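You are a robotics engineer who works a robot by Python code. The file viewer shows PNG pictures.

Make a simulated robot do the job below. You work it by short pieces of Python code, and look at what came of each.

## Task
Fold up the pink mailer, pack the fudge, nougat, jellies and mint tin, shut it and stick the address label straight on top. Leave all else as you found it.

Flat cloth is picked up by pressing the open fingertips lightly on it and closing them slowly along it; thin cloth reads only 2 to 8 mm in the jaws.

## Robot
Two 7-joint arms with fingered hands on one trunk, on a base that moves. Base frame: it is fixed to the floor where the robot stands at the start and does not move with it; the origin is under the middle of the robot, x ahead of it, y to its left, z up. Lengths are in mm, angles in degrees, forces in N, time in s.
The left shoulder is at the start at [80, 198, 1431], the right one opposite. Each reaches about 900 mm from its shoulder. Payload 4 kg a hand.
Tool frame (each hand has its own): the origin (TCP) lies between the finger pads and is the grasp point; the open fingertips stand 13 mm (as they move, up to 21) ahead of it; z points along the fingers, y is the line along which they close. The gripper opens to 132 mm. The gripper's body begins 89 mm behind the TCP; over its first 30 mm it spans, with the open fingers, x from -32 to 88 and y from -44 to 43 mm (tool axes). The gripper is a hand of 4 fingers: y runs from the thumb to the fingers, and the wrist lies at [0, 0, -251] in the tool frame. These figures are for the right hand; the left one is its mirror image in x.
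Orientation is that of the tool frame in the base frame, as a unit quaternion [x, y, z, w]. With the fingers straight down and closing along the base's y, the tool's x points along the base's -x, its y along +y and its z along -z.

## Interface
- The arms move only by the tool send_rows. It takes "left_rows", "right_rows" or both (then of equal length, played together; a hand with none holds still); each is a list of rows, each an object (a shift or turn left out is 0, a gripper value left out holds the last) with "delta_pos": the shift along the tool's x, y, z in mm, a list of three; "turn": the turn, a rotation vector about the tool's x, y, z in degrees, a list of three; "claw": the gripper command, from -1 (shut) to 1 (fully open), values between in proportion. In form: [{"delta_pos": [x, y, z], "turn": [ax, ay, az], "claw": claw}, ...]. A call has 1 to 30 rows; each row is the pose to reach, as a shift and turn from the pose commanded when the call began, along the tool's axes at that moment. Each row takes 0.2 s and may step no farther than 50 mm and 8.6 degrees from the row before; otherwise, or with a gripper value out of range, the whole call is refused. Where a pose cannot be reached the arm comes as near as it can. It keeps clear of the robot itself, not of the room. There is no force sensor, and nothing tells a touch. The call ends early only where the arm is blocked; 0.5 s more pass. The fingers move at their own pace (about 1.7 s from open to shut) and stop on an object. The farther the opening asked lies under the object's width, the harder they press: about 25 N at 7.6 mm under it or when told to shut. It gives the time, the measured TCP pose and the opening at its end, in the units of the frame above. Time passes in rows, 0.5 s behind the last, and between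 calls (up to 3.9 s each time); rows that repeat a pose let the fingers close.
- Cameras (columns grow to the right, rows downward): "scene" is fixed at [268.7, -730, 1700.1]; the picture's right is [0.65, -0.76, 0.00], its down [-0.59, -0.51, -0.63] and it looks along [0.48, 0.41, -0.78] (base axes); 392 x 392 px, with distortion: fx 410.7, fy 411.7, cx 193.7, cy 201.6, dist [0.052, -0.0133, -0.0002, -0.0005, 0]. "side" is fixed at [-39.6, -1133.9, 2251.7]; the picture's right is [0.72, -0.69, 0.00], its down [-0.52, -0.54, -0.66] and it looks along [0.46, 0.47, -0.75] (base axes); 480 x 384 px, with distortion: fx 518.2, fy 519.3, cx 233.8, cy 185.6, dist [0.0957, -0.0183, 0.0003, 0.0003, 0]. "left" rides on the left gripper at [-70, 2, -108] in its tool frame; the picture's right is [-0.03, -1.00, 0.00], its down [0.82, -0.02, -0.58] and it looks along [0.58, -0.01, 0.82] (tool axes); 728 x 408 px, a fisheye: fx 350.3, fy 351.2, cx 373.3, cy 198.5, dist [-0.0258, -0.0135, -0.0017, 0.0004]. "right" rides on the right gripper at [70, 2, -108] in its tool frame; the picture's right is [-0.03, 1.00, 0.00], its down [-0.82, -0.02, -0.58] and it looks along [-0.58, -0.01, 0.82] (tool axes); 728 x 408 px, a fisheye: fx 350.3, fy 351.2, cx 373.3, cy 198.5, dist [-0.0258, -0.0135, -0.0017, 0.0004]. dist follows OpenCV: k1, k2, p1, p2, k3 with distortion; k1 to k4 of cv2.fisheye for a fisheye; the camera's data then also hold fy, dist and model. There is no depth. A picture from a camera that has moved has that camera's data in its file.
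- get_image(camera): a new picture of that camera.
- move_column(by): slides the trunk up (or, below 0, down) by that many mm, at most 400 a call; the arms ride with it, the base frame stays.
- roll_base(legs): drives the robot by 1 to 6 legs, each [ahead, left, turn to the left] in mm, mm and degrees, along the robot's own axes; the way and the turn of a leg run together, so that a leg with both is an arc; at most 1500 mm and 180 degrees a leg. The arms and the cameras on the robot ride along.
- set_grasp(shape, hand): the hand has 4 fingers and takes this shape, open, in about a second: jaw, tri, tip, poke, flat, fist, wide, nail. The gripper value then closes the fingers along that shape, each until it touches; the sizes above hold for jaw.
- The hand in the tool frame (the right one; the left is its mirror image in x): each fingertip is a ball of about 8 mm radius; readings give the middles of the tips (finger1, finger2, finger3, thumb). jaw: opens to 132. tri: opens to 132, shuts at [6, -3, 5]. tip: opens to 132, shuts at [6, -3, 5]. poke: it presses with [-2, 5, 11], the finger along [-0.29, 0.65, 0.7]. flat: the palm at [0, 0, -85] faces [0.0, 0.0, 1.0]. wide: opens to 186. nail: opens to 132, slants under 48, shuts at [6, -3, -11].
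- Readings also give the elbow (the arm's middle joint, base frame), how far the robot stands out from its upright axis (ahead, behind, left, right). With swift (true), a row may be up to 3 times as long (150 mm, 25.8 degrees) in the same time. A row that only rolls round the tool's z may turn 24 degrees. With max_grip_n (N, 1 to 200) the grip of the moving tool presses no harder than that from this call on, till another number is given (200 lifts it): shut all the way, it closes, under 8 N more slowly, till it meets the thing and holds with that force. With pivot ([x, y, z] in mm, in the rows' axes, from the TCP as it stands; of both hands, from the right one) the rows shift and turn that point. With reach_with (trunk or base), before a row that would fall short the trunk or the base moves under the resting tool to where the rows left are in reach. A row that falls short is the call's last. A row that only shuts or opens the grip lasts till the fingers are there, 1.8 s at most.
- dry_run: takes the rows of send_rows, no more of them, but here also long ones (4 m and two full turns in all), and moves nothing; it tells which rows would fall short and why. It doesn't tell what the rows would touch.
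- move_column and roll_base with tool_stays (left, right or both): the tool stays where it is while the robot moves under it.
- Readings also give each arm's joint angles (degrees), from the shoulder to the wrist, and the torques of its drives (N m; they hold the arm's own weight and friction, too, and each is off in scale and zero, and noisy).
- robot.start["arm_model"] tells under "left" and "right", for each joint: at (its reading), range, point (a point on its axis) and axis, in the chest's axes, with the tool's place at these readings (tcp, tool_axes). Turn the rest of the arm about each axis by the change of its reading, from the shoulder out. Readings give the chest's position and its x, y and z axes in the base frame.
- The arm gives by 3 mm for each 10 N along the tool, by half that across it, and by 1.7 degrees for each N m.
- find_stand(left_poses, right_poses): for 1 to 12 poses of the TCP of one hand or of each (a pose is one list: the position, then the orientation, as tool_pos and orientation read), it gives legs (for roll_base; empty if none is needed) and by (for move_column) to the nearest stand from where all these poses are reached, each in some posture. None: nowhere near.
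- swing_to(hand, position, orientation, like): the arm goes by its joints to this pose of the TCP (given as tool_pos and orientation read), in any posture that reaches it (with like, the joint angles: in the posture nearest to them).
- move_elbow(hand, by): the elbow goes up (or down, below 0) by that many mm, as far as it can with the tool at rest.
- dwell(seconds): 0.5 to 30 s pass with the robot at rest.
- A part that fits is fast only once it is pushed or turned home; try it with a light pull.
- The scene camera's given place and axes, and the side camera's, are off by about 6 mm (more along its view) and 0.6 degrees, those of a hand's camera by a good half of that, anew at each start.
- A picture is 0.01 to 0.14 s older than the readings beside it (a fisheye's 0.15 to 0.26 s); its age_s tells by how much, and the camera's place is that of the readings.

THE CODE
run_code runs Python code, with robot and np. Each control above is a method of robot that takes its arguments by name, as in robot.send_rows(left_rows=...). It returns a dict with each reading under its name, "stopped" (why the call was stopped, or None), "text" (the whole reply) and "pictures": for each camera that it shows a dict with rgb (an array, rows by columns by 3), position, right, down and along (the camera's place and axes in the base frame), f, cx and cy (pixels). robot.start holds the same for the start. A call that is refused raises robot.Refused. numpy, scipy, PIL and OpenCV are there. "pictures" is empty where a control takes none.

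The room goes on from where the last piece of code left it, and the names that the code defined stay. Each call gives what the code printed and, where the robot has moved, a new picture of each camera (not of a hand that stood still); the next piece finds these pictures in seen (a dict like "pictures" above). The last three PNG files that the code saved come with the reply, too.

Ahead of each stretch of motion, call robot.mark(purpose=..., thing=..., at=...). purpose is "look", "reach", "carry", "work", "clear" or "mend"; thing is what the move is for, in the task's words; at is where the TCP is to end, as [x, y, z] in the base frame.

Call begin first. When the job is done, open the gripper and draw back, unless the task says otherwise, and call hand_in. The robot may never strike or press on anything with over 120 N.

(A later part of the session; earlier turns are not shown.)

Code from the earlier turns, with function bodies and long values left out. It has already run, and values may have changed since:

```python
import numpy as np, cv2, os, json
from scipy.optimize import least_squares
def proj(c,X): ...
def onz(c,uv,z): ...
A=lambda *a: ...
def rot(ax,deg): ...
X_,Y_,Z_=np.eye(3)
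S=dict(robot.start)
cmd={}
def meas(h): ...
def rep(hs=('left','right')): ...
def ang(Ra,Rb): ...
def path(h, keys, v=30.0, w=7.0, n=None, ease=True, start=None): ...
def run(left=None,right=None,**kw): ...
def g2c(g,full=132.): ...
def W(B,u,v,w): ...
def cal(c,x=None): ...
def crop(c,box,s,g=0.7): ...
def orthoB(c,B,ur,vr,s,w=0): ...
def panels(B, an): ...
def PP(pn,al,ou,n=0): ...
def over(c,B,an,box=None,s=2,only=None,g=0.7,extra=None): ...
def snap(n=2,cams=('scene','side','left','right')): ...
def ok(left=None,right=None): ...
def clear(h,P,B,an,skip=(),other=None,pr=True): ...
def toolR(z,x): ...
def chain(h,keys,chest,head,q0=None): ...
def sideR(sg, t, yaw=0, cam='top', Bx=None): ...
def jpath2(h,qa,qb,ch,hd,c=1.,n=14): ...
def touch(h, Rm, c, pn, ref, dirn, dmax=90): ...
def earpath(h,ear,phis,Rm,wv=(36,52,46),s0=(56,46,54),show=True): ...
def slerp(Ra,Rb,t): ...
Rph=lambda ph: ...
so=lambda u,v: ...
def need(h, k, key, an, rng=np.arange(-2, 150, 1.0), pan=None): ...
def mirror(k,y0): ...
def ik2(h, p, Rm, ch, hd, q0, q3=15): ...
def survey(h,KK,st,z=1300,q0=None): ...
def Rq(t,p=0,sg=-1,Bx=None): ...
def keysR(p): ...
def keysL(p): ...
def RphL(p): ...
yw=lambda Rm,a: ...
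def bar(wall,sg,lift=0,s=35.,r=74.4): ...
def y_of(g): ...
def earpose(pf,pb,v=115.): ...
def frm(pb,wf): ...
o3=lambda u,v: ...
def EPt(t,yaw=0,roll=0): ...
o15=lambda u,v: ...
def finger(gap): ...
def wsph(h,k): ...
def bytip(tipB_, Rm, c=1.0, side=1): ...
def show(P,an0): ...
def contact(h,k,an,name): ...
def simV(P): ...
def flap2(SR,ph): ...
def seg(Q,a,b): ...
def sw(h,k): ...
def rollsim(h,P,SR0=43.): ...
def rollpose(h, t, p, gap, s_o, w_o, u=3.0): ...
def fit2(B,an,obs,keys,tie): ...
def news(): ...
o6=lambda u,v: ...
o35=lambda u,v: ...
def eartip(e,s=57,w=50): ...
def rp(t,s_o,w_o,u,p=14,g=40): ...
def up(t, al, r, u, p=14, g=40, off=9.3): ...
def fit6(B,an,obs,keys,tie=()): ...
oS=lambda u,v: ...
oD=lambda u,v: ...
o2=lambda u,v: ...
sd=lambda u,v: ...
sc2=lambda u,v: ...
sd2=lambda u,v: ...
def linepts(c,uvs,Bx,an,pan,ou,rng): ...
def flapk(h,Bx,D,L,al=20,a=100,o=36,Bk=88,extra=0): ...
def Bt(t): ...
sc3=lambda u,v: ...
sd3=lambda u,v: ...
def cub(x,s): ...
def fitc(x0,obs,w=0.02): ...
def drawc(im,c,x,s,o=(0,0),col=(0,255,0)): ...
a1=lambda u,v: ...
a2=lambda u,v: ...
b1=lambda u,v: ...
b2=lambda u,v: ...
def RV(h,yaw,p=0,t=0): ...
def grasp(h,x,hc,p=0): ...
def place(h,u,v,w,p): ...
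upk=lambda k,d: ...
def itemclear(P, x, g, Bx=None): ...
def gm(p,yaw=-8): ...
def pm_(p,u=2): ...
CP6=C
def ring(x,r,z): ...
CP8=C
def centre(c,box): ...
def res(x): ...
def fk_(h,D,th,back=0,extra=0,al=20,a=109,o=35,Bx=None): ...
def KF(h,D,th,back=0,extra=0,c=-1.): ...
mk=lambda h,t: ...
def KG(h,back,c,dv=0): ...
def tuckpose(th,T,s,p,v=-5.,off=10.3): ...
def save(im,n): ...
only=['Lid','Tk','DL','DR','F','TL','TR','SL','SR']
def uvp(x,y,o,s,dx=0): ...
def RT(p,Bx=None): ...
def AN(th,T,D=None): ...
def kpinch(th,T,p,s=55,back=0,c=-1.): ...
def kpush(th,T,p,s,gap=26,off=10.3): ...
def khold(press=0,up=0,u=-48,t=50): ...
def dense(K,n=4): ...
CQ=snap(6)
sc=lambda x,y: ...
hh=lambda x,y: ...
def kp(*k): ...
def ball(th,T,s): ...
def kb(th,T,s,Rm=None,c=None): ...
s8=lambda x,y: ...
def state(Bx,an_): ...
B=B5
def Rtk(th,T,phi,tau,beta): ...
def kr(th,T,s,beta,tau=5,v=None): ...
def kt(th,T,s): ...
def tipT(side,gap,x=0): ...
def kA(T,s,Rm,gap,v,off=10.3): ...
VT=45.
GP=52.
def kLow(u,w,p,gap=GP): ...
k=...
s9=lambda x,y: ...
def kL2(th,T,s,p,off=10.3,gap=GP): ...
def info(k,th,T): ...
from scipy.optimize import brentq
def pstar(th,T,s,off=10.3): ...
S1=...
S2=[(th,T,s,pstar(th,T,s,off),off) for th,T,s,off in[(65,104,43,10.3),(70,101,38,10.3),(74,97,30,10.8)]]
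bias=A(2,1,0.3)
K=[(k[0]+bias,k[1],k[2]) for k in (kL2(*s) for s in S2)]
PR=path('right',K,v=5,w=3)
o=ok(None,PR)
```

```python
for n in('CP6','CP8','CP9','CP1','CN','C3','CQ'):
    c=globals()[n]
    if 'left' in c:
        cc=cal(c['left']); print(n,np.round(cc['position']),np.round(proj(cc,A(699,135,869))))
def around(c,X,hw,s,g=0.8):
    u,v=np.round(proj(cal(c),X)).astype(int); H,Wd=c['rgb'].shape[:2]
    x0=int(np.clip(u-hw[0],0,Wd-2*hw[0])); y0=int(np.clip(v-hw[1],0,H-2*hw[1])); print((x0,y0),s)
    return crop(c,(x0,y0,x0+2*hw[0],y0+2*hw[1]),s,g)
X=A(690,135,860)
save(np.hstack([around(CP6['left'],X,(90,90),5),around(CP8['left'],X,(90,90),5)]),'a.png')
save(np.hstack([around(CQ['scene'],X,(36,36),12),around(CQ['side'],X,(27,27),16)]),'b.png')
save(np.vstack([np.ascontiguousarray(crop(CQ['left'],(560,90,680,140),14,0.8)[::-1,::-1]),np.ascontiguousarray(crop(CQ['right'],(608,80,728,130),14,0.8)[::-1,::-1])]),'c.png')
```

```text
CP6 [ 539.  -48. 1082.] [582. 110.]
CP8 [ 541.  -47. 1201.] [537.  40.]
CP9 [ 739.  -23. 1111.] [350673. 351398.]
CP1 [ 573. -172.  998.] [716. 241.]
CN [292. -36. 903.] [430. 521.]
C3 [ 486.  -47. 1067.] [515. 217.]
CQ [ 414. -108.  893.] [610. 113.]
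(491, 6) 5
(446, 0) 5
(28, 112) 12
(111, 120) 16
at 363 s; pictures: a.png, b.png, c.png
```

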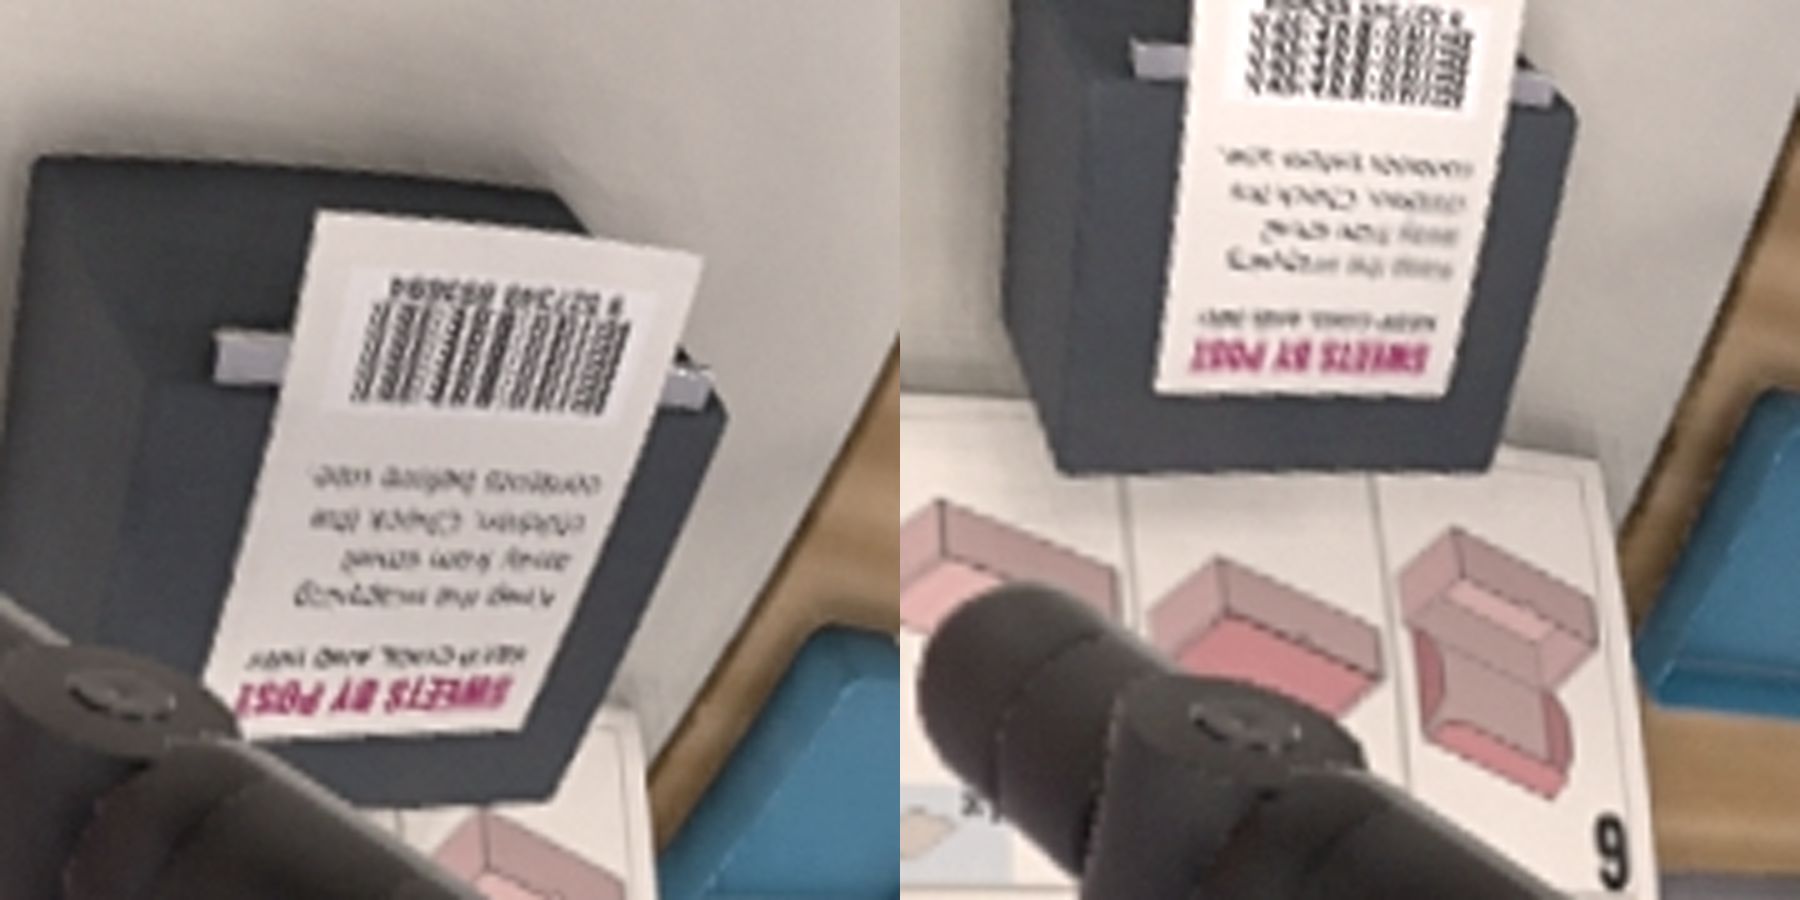

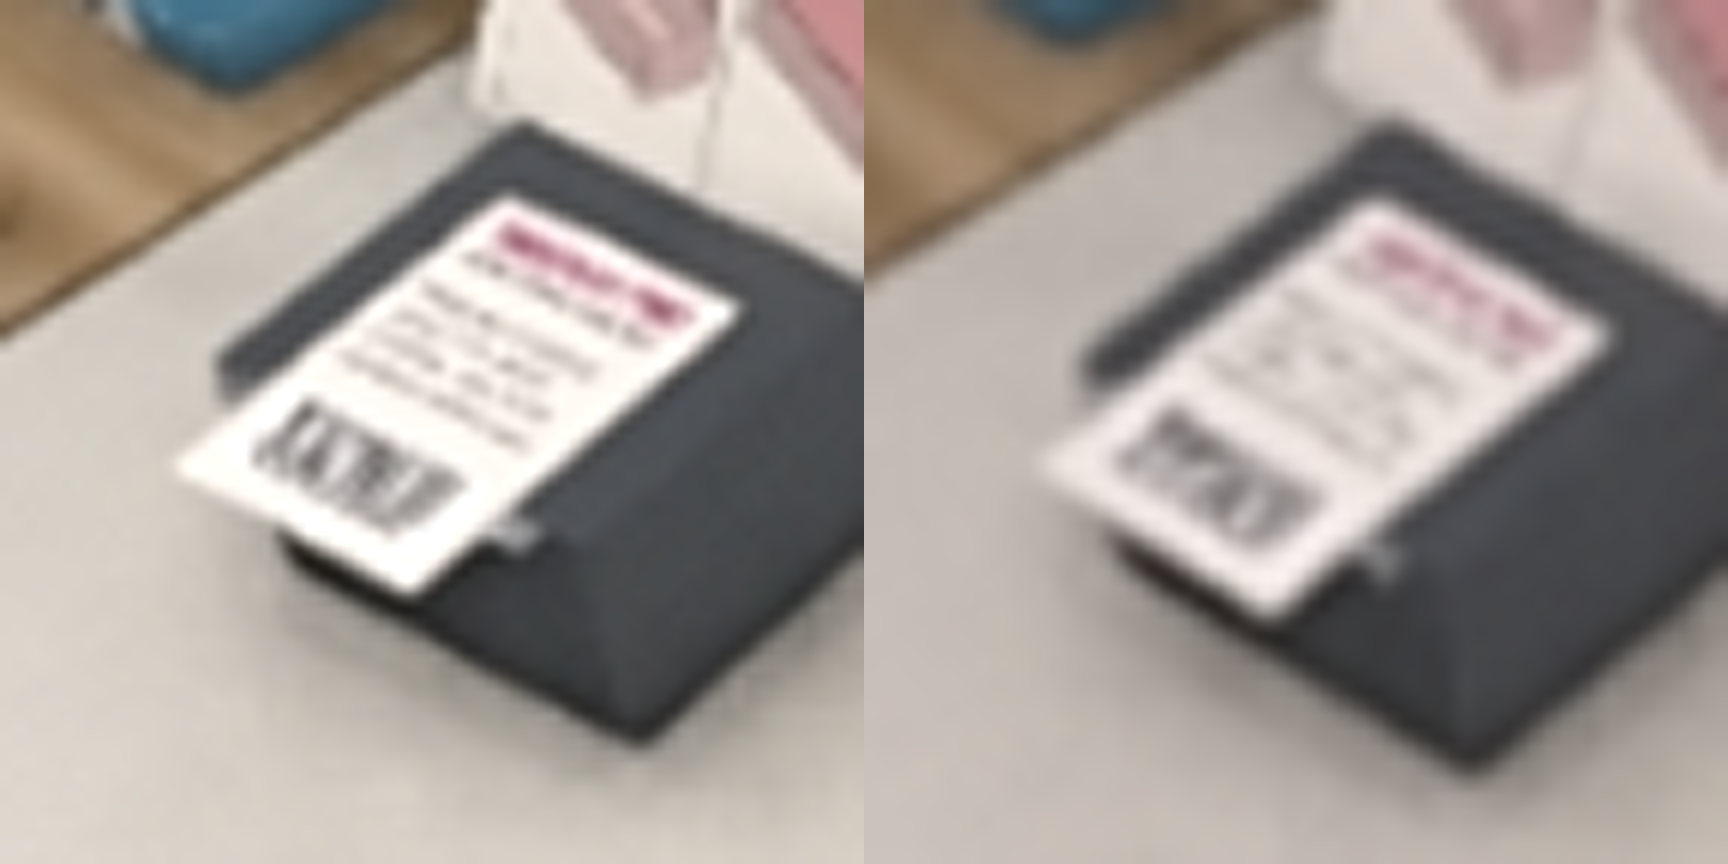

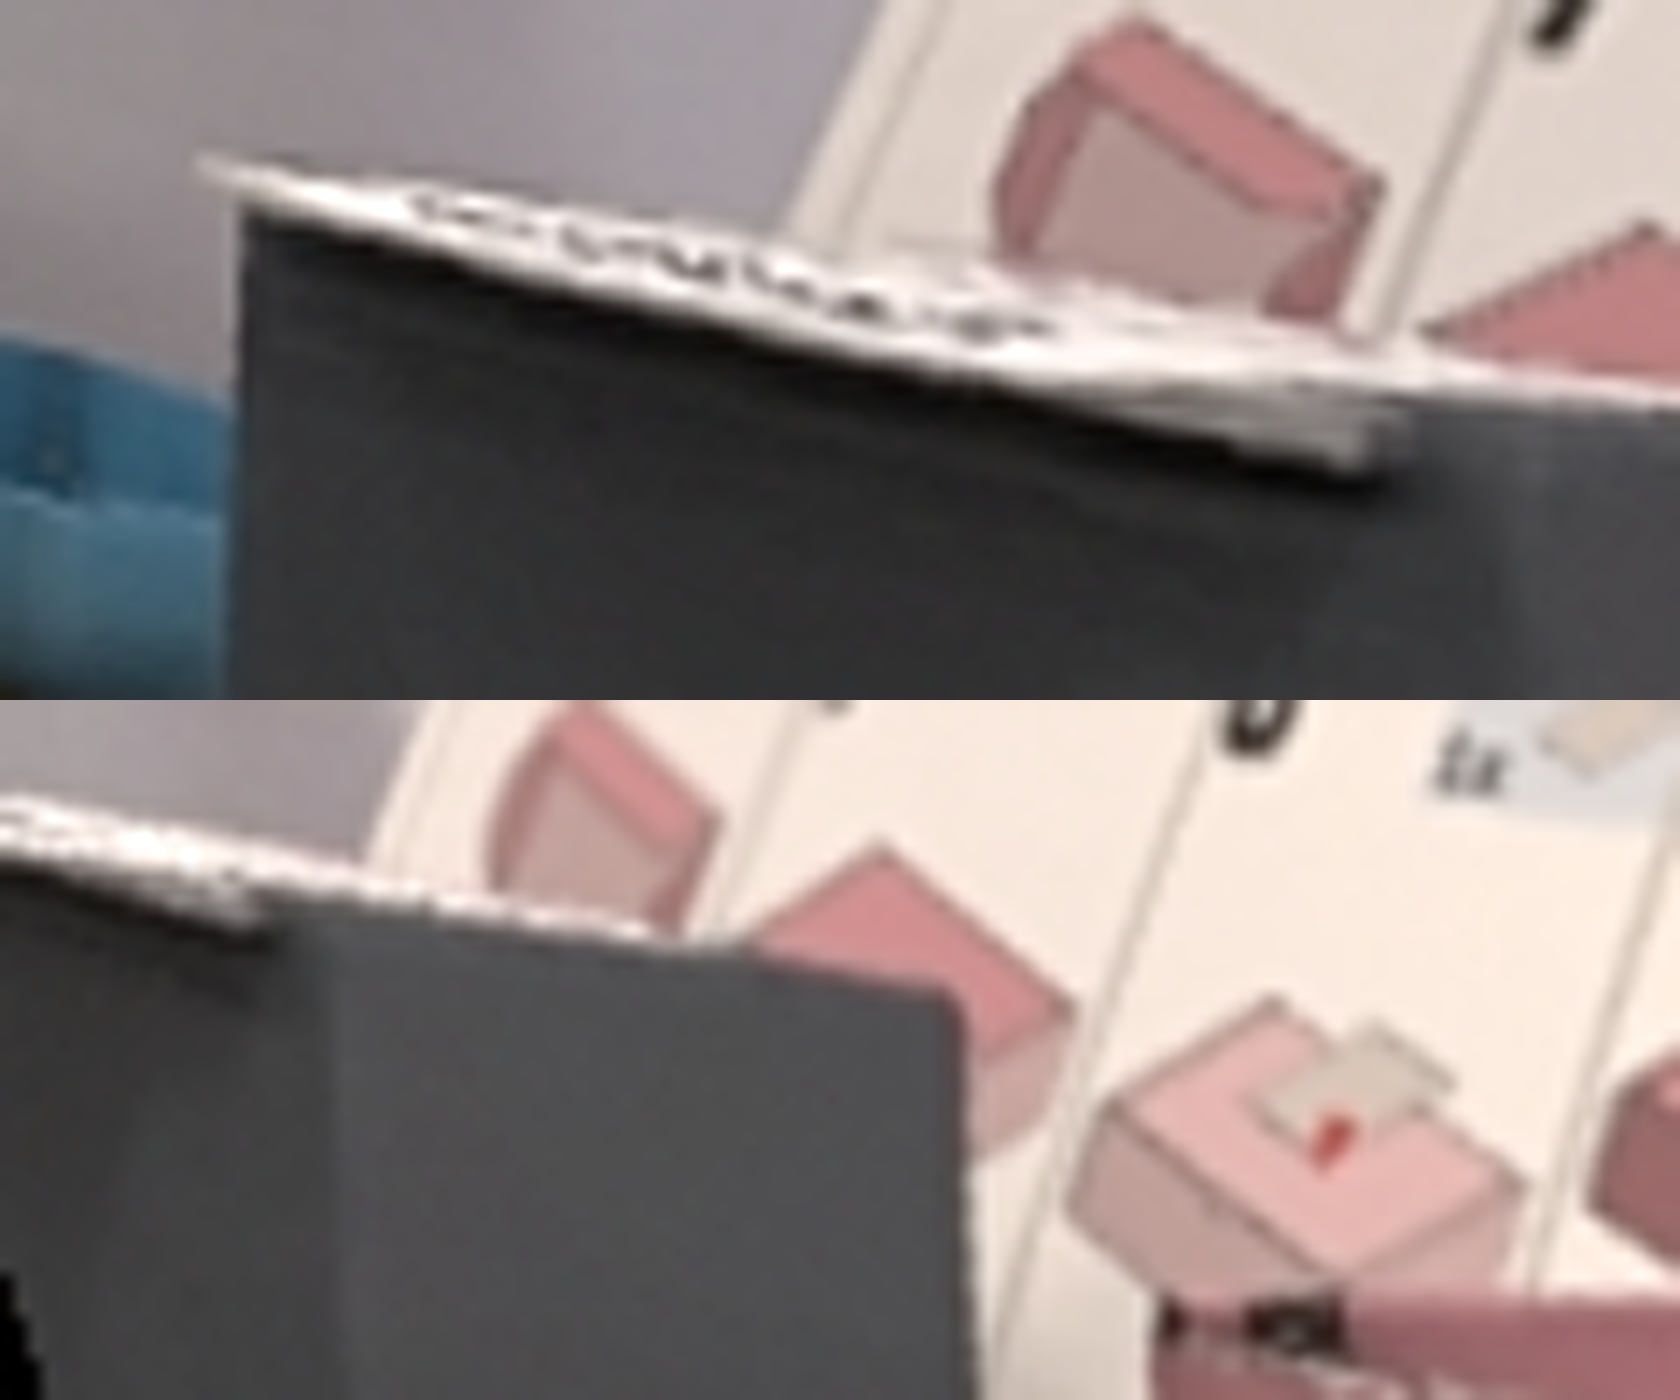

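```python
LO=[(CP6['left'],uvp(317,209,(491,6),5),-1,-1),(CP6['left'],uvp(703,257,(491,6),5),-1,1),(CP6['left'],uvp(522,731,(491,6),5),1,1),
(CP8['left'],uvp(1153,392,(446,0),5,900),1,-1),(CP8['left'],uvp(1446,396,(446,0),5,900),1,1),
(CQ['scene'],uvp(172,463,(28,112),12),-1,1),(CQ['scene'],uvp(408,596,(28,112),12),-1,-1),(CQ['scene'],uvp(743,303,(28,112),12),1,-1),(CQ['scene'],uvp(505,195,(28,112),12),1,1),
(CQ['side'],uvp(1035,465,(111,120),16,864),-1,1),(CQ['side'],uvp(1275,620,(111,120),16,864),-1,-1),(CQ['side'],uvp(1615,330,(111,120),16,864),1,-1),(CQ['side'],uvp(1378,198,(111,120),16,864),1,1),
(CQ['left'],uvp(1479,539,(560,90),14),-1,1),(CQ['left'],uvp(739,321,(560,90),14),-1,-1)]
def lab(x,a,b): return A(*x[:3])+rot(Z_,x[3])@A(a*x[4]/2,b*x[5]/2,0)
s_=least_squares(lambda x:np.concatenate([proj(cal(c),lab(x,a,b))-uv for c,uv,a,b in LO]),[699,135,869,10,118,76],loss='soft_l1'); XL=s_.x
print(np.round(XL,1),np.round(np.linalg.norm(s_.fun.reshape(-1,2),axis=1),1))
LF=(A(*XL[:3]),rot(Z_,XL[3]))
for c,uv in[(CP6['left'],uvp(217,330,(491,6),5)),(CP6['left'],uvp(215,381,(491,6),5)),(CP6['left'],uvp(714,370,(491,6),5)),(CP8['left'],uvp(1133,42,(446,0),5,900)),(CP8['left'],uvp(1553,75,(446,0),5,900))]:
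    print('bar',np.round((onz(cal(c),uv,XL[2]-1.5)-LF[0])@LF[1],1))
save(np.hstack([orthoB(c,LF,(-90,90),(-80,80),5) for c in(CP6['left'],CQ['scene'])]),'a.png')
# the card's FROM ABOVE panel, rectified by its box outline
print([np.round(proj(cal(c['left']),A(850,-80,870))) for c in(CP6,CP8,CQ)])
save(np.hstack([crop(CP8['left'],(300,60,460,220),6,0.8),crop(CP6['left'],(300,140,460,300),6,0.8)]),'b.png')
```

```text
[693.1 127.  874.2   7.8 113.7  75.9] [0.8 0.4 0.9 0.6 0.3 1.6 0.9 2.  1.5 0.8 0.6 1.3 1.  2.6 6.1]
bar [-34.2 -50.2  -1.5]
bar [-24.6 -48.8  -1.5]
bar [-33.6  50.4  -1.5]
bar [-32.8 -50.1  -1.5]
bar [-33.   49.6  -1.5]
[array([339., 207.]), array([345., 131.]), array([387.,  94.])]
at 363 s; pictures: a.png, b.png
```

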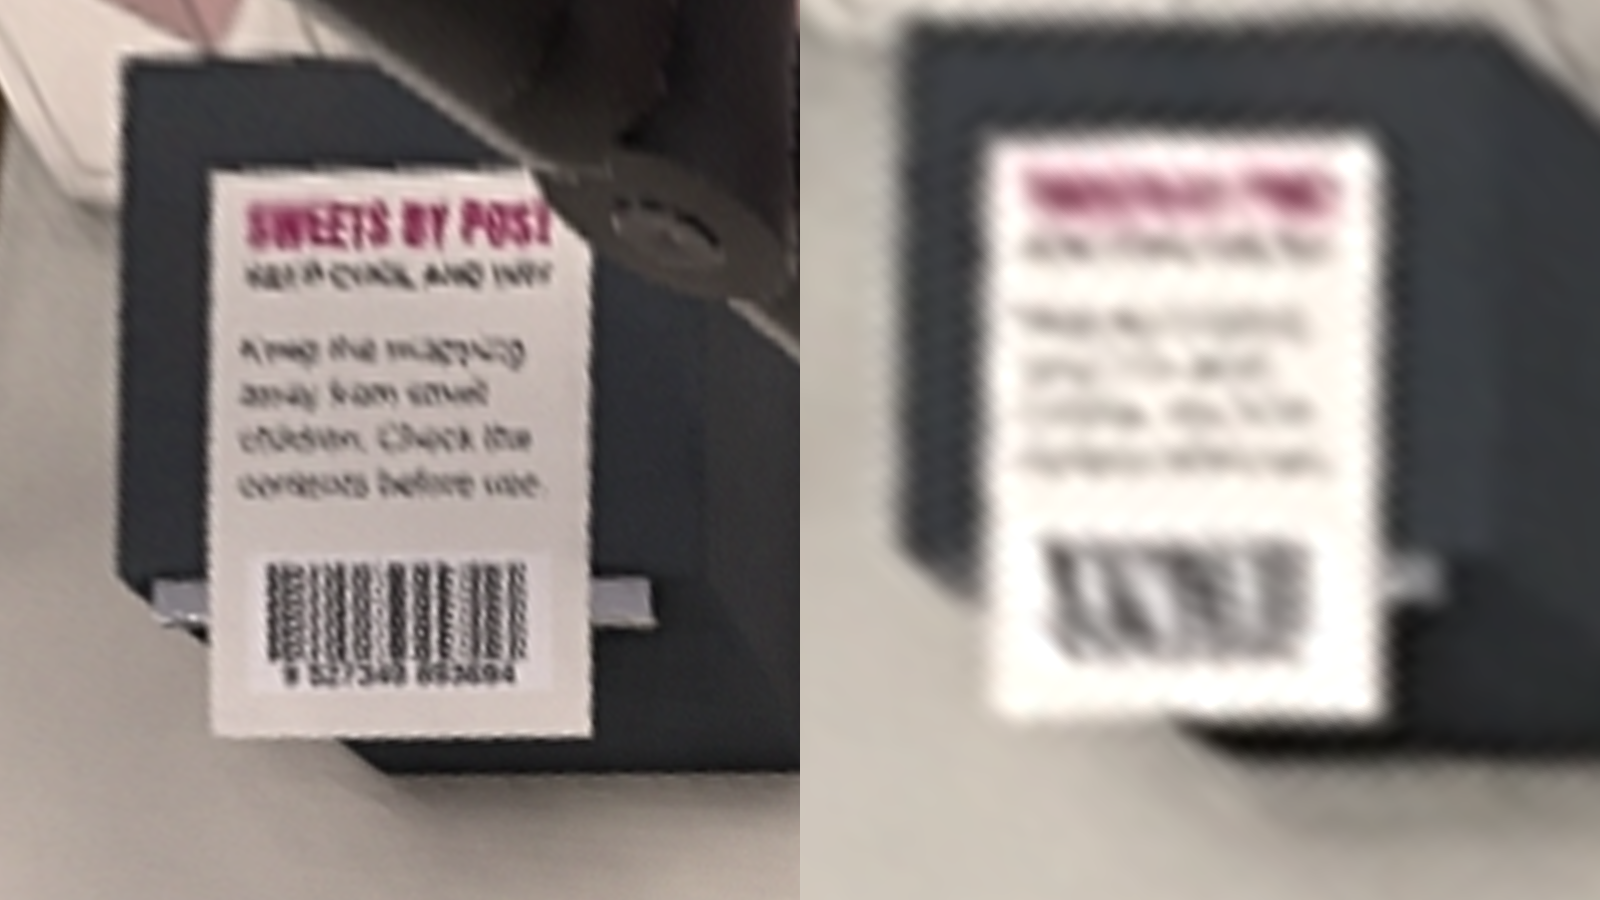

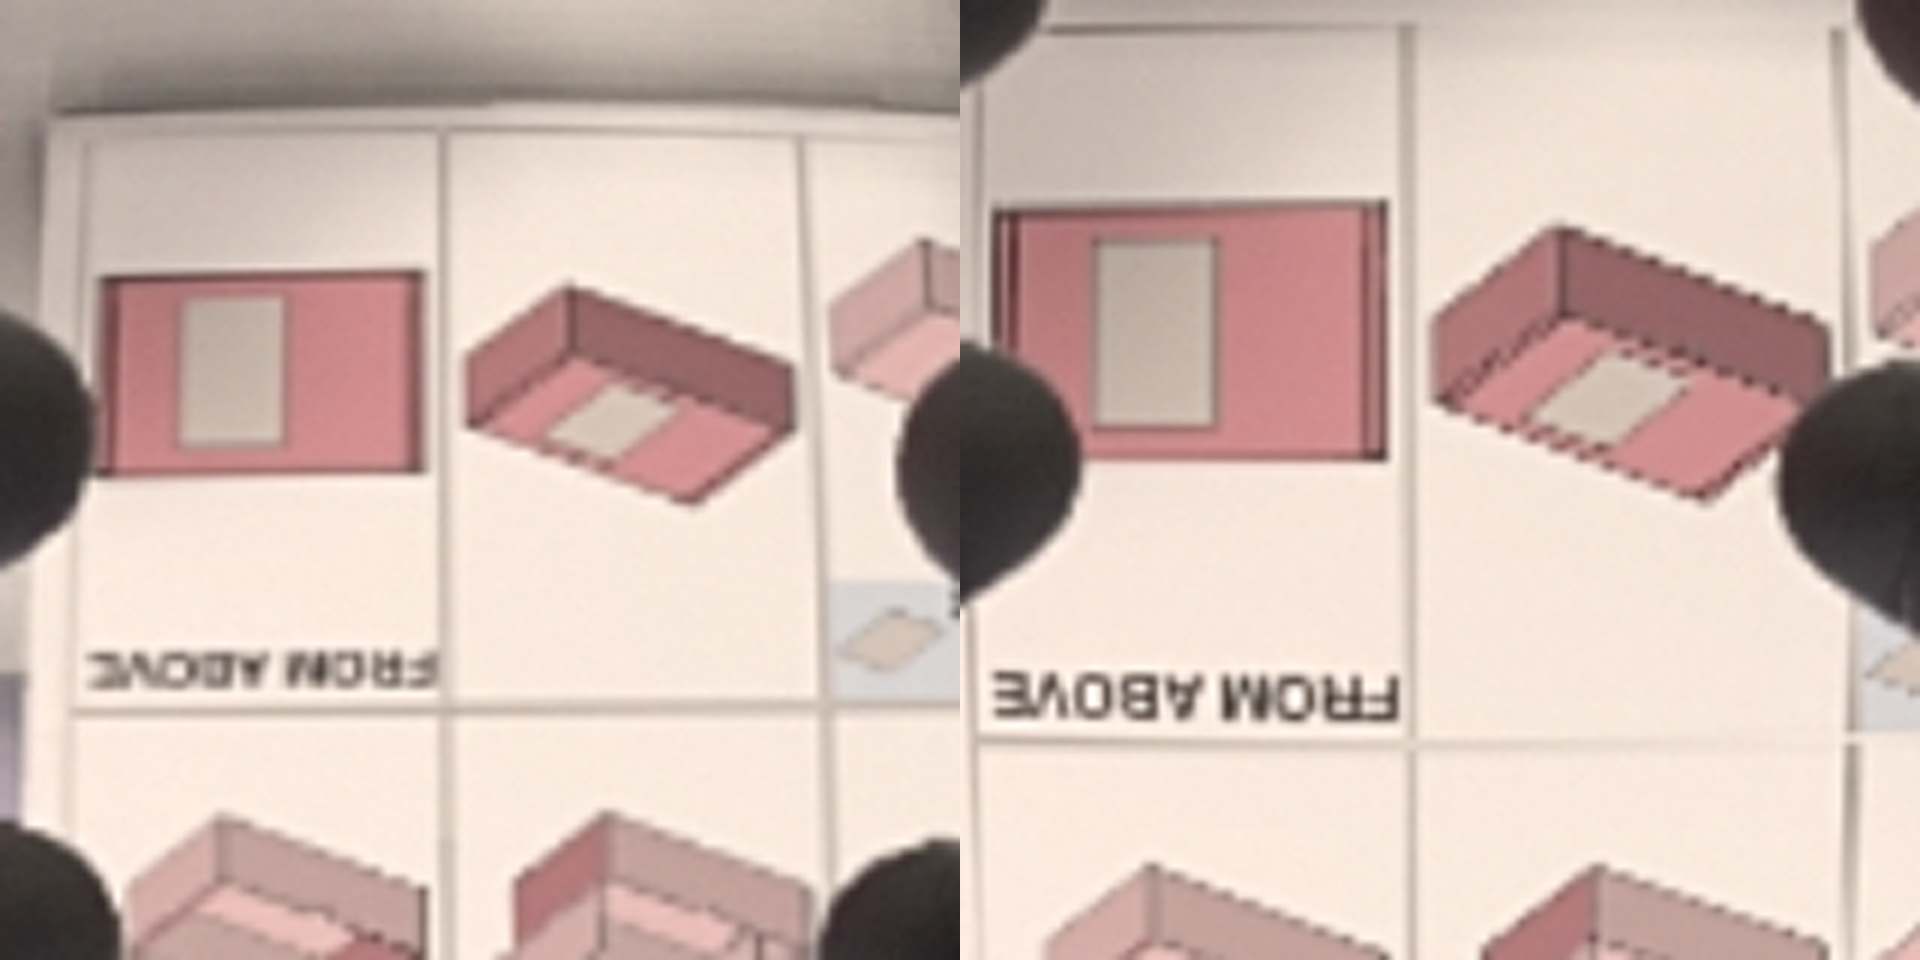

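```python
def RLab(yaw,gam,camside):
    z=rot(Z_,yaw)@A(np.cos(np.radians(gam)),0,-np.sin(np.radians(gam))); x=rot(Z_,yaw)@A(0,-camside,0)   # camera sits at -x
    return toolR(z,x)
yB=np.degrees(np.arctan2(B[1][1,0],B[1][0,0]))
for cs in(1,-1):
    Rp=RLab(XL[3],7,cs); pp=LF[0]+LF[1]@A(-46,0,0)-5*Rp[:,2]
    Rq_=RLab(yB,17,cs); pq=W(B,-38,-21,73.9+103*np.sin(np.radians(17)))-5*Rq_[:,2]
    for cz in(1391,1330,1280):
        ch=A(35.5,-203,cz); q0=np.array(S['left_joint angles']); R0=cmd['left'][1]; p0=cmd['left'][0]
        keys=[(p0+(pp-p0)*t+A(0,0,60*np.sin(np.pi*t)),slerp(R0,Rp,t)) for t in np.linspace(.1,1,10)]+[(pp+(pq-pp)*t+A(-30,0,50)*np.sin(np.pi*t),slerp(Rp,Rq_,t)) for t in np.linspace(.125,1,8)]
        o=chain('left',keys,ch,0.3,q0)
        print(cs,cz,'turn',round(ang(R0,Rp)),'pick',np.round(o[9][0]).astype(int),round(o[9][1],1),'mid',np.round(o[13][0]).astype(int),'place',np.round(o[-1][0]).astype(int),round(o[-1][1],1),'max err',round(max(x[1] for x in o),1))
print(np.round(o[-1][2]))
```

```text
1 1391 turn 144 pick [  17  -16   37   39  -32   28 -166] 0.0 mid [-26  -7 -11 103 -65 -37 -91] place [-51  20 -12  72 -60 -63 -72] 0.0 max err 21.7
1 1330 turn 144 pick [  17  -27   49   50  -45   18 -146] 0.0 mid [ -26  -26   25   95  -53  -40 -104] place [-51   3  18  68 -52 -66 -83] 0.0 max err 0.0
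1 1280 turn 144 pick [  17  -39   72   41  -50   16 -140] 0.0 mid [ -26  -44   59   80  -51  -41 -105] place [-51 -10  48  53 -50 -67 -86] 0.0 max err 0.0
-1 1391 turn 101 pick [  17   -9   17   58  155  -23 -147] 0.0 mid [ -26   -8   -8  102   96   37 -110] place [ -51   19  -11   71   87   63 -106] 0.0 max err 3.5
-1 1330 turn 101 pick [  17  -16   21   72  120  -13 -115] 0.0 mid [ -26  -32   37   86  104   39 -121] place [ -51   -1   29   59   91   65 -116] 0.0 max err 0.0
-1 1280 turn 101 pick [ 17 -27  41  70  89 -11 -85] 0.0 mid [ -26  -60   90   53   92   36 -105] place [ -51  -16   73   26   88   64 -110] 0.0 max err 0.0
[[ 112.   -4. 1380.]
 [ 112.   -4. 1280.]
 [  82.   33. 1119.]
 [ 184.  -91. 1056.]
 [ 242. -163. 1008.]
 [ 372. -322.  981.]
 [ 439. -317.  960.]]
at 363 s; pictures: none, as the robot has not moved
```

```python
def kTop(th,al,p,gap=GP,v=VT):
    Rm=RT(p); return (PP(panels(B,AN(th,92))['Lid'],v,al,-10.3)-Rm@tipT(-1,gap),Rm,g2c(gap))
pm,Rmm=meas('right'); up=pm+Rmm@tipT(-1,GP); pl=panels(B,AN(71.5,96))['Lid']; print([round((up-pl[0])@e,1) for e in pl[1:4]])
S3=[(78,104,13),(84,105,5),(89,106,-1),(92.8,106,-4)]
for s in S3: info(kTop(*s),s[0]-1.5,93)
KR=[(k[0]+A(1.5,1,0),k[1],k[2]) for k in (kTop(*s) for s in S3)]
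GAM=9.
def klab(back,gap,up=0,a=-46):
    Rp=RLab(XL[3],GAM,-1); return (LF[0]+LF[1]@A(a-back,0,up)-5*Rp[:,2],Rp,g2c(gap,186))
pL,RL=meas('left'); kp_=klab(38,36,4)
KL=[(pL+B[1]@A(0,5,10),RL,-1.),(pL+B[1]@A(-3,28,32),slerp(RL,kp_[1],0.08),-1.),(A(575,-10,930),slerp(RL,kp_[1],0.58),kp_[2]),(A(582,90,895),slerp(RL,kp_[1],0.95),kp_[2]),kp_]
PL=path('left',KL,v=28,w=7); PR=path('right',KR,v=4.5,w=3)
print(len(PL),len(PR)); print(ok(PL,PR))
clear('left',PL,B,AN(80,93),other=PR)
print([np.round(x[0]).astype(int).tolist() for x in chain('left',[k[:2] for k in PL],None,None)][::2])
print([np.round(x[0]).astype(int).tolist() for x in chain('right',[k[:2] for k in KR],None,None)])
```

```text
[np.float64(44.9), np.float64(103.0), np.float64(-9.2)]
(76.5, 93) lo [-86.  88.] up [-20. 103.] along 104 upLid -3.0 upTk 36.1 loTk 7.7 loF 8.6 tip [-78.  43.] ['DL:37']
(82.5, 93) lo [-91.  87.] up [-24.  93.] along 105 upLid -3.1 upTk 35.4 loTk 13.4 loF 9.4 tip [-74.  26.] ['DL:37']
(87.5, 93) lo [-94.  85.] up [-26.  84.] along 106 upLid -3.1 upTk 34.4 loTk 16.3 loF 9.3 tip [-70.  13.] ['DL:37']
(91.3, 93) lo [-94.  81.] up [-27.  77.] along 106 upLid -3.1 upTk 34.4 loTk 19.0 loF 7.0 tip [-66.   3.] ['DL:37']
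19 11
every row is in reach
left TL:-4 DL:7 Lid:28 Lid:45 Lid:59 Lid:73 Lid:87 table:99 table:96 table:93 table:90 table:85 table:78 table:69 table:60 table:50 table:40 table:32 table:30
[[5, 14, 39, 21, 81, -98, -76], [9, 1, 51, 28, 83, -100, -70], [14, -13, 57, 39, 85, -93, -70], [18, -25, 60, 48, 85, -83, -72], [22, -33, 60, 54, 86, -72, -75], [23, -39, 58, 59, 89, -59, -80], [24, -39, 53, 62, 94, -45, -89], [22, -35, 42, 64, 107, -31, -103], [20, -25, 26, 68, 131, -21, -125], [19, -18, 20, 66, 142, -19, -135]]
[[-20, 0, 48, 50, 29, -104, -131], [-19, 7, 46, 42, 34, -110, -129], [-18, 14, 43, 35, 38, -114, -128], [-18, 19, 40, 31, 39, -114, -128]]
at 363 s; pictures: scene, side
```

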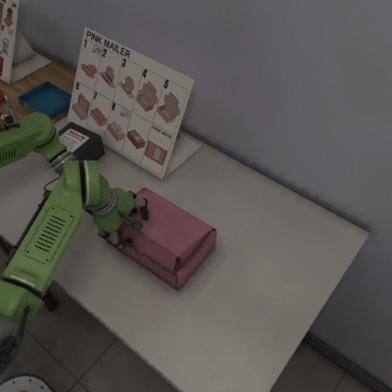

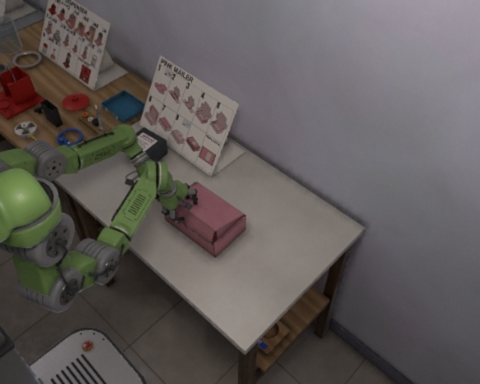

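```python
kp_=klab(30,36,2)
def variant(m1,f1,m2,f2,Rv=None):
    Rv=lambda f:slerp(RL,kp_[1],f)
    KL=[(pL+B[1]@A(0,5,10),RL,-1.),(pL+B[1]@A(3,28,30),Rv(0.08),-1.),(A(*m1),Rv(f1),kp_[2]),(A(*m2),Rv(f2),kp_[2]),kp_]
    P=path('left',KL,v=28,w=7); o=chain('left',[k[:2] for k in P],None,None); Q=np.array([x[0] for x in o]); E=np.array([x[2][3] for x in o])
    i=Q[:,1].argmin(); print(len(P),'min q2',np.round(Q[i]).astype(int),'elbow',np.round(E[i]),'end',np.round(Q[-1]).astype(int),'min elbow dist',round(np.linalg.norm(E[:,:2]-A(35.5,-203),axis=1).min()),'err',round(max(x[1] for x in o),1)); return P
P1=variant((575,-10,930),.58,(582,90,895),.95)
P2=variant((630,-10,915),.58,(612,90,893),.95)
P3=variant((640,-20,905),.7,(612,80,885),1.)
P4=variant((610,-10,895),.5,(600,90,880),.85)
P5=variant((650,-40,900),.8,(615,60,880),1.)
print(S['left_elbow'] if 'left_elbow' in S else [k for k in S if 'elbow' in k], [k for k in S if 'stands' in k], np.round(chain('left',[cmd['left']],None,None)[0][2]))
```

```text
20 min q2 [ 24 -40  54  61  92 -49 -86] elbow [  87.  -17. 1109.] end [  19  -16   18   65  143  -19 -137] min elbow dist 188 err 0.0
19 min q2 [ 20 -28  45  57  98 -35 -94] elbow [ 116.   -4. 1093.] end [  19  -15   16   67  142  -19 -136] min elbow dist 206 err 0.0
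20 min q2 [ 12 -26  46  54  93 -32 -91] elbow [ 132.   -1. 1094.] end [  19  -13   12   70  141  -19 -135] min elbow dist 203 err 0.0
19 min q2 [ 27 -26  43  52 103 -45 -98] elbow [ 123.    0. 1091.] end [  19  -17   22   63  145  -20 -138] min elbow dist 212 err 0.0
22 min q2 [  7 -24  48  51  87 -34 -86] elbow [ 144.   -1. 1098.] end [  19   -1  -12   84  137  -17 -131] min elbow dist 204 err 5.1
[305.5, 12.6, 1154.2] ['stands out'] [[ 113.   -4. 1491.]
 [ 113.   -4. 1391.]
 [ 154.   -1. 1228.]
 [ 307.   13. 1153.]
 [ 390.   20. 1090.]
 [ 588.   38. 1030.]
 [ 590.  -16.  985.]]
at 363 s; pictures: none, as the robot has not moved
```

```python
PL=variant((620,-10,905),.55,(603,90,885),.9)
PL=[(p,Rm,-1. if i<4 else kp_[2]) for i,(p,Rm,c) in enumerate(PL)]
PL=[(cmd['left'][0],cmd['left'][1],-1.)]+PL
clear('left',PL,B,AN(80,93),other=PR)
o=ok(PL,PR); print(o)
if o.startswith('every'):
    robot.mark(purpose='work',thing='pink mailer lid',at=[float(x) for x in KR[-1][0]])
    print(run(PL,PR)); news(); rep()
    C=snap(4); an=AN(91,88)
    save(np.vstack([over(C['left'],B,an,None,2,only,extra=[lab(XL,a,b) for a in(-1,1) for b in(-1,1)]),over(C['right'],B,an,None,2,only)]),'a.png')
    save(over(C['scene'],B,an,(90,165,230,305),8,only),'c.png')
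```

```text
19 min q2 [ 23 -28  45  54 100 -41 -96] elbow [ 118.   -3. 1093.] end [  19  -16   20   64  144  -20 -137] min elbow dist 208 err 0.0
left SL:-7 TL:-5 DL:7 DL:26 DL:42 DL:51 DL:64 table:73 table:72 table:71 table:68 table:65 table:61 table:56 table:50 table:44 table:38 table:33 table:29 table:28
every row is in reach
True
[]
left p [613.1 114.8 880.1] err [ 0.2 -1.2  3.1] rot err [-0.3  0.1  0.2] gap 36.2 wide q [  18.9  -17.8   21.1   65.2  142.5  -18.9 -135.7] tq [1.12, 5.27, 5.13, 3.8, 0.42, -0.56, 0.13]
   tips(tool) [[-17.6, 25.9, 4.5], [16.8, 25.8, 4.9], [17.3, -25.9, 5.3], [-17.9, -25.6, 5.4]]
right p [ 590.9 -241.   887.8] err [-0.2 -1.5  2.1] rot err [ 0.5 -0.3 -0.1] gap 53.6 jaw q [ -17.8   16.9   41.7   31.9   39.5 -115.2 -127.8] tq [1.27, 11.78, 9.86, 5.64, 0.08, -0.16, -0.09]
   tips(tool) [[18.2, 33.0, 6.3], [-18.0, 32.5, 4.8], [-17.8, -35.4, 5.5], [17.5, -35.3, 4.7]]
clock 368.0 base [35.6, -204.2, 0.3] chest [35.8, -203.0, 1389.9]
at 368 s; pictures: scene, right, left, side, a.png, c.png
```

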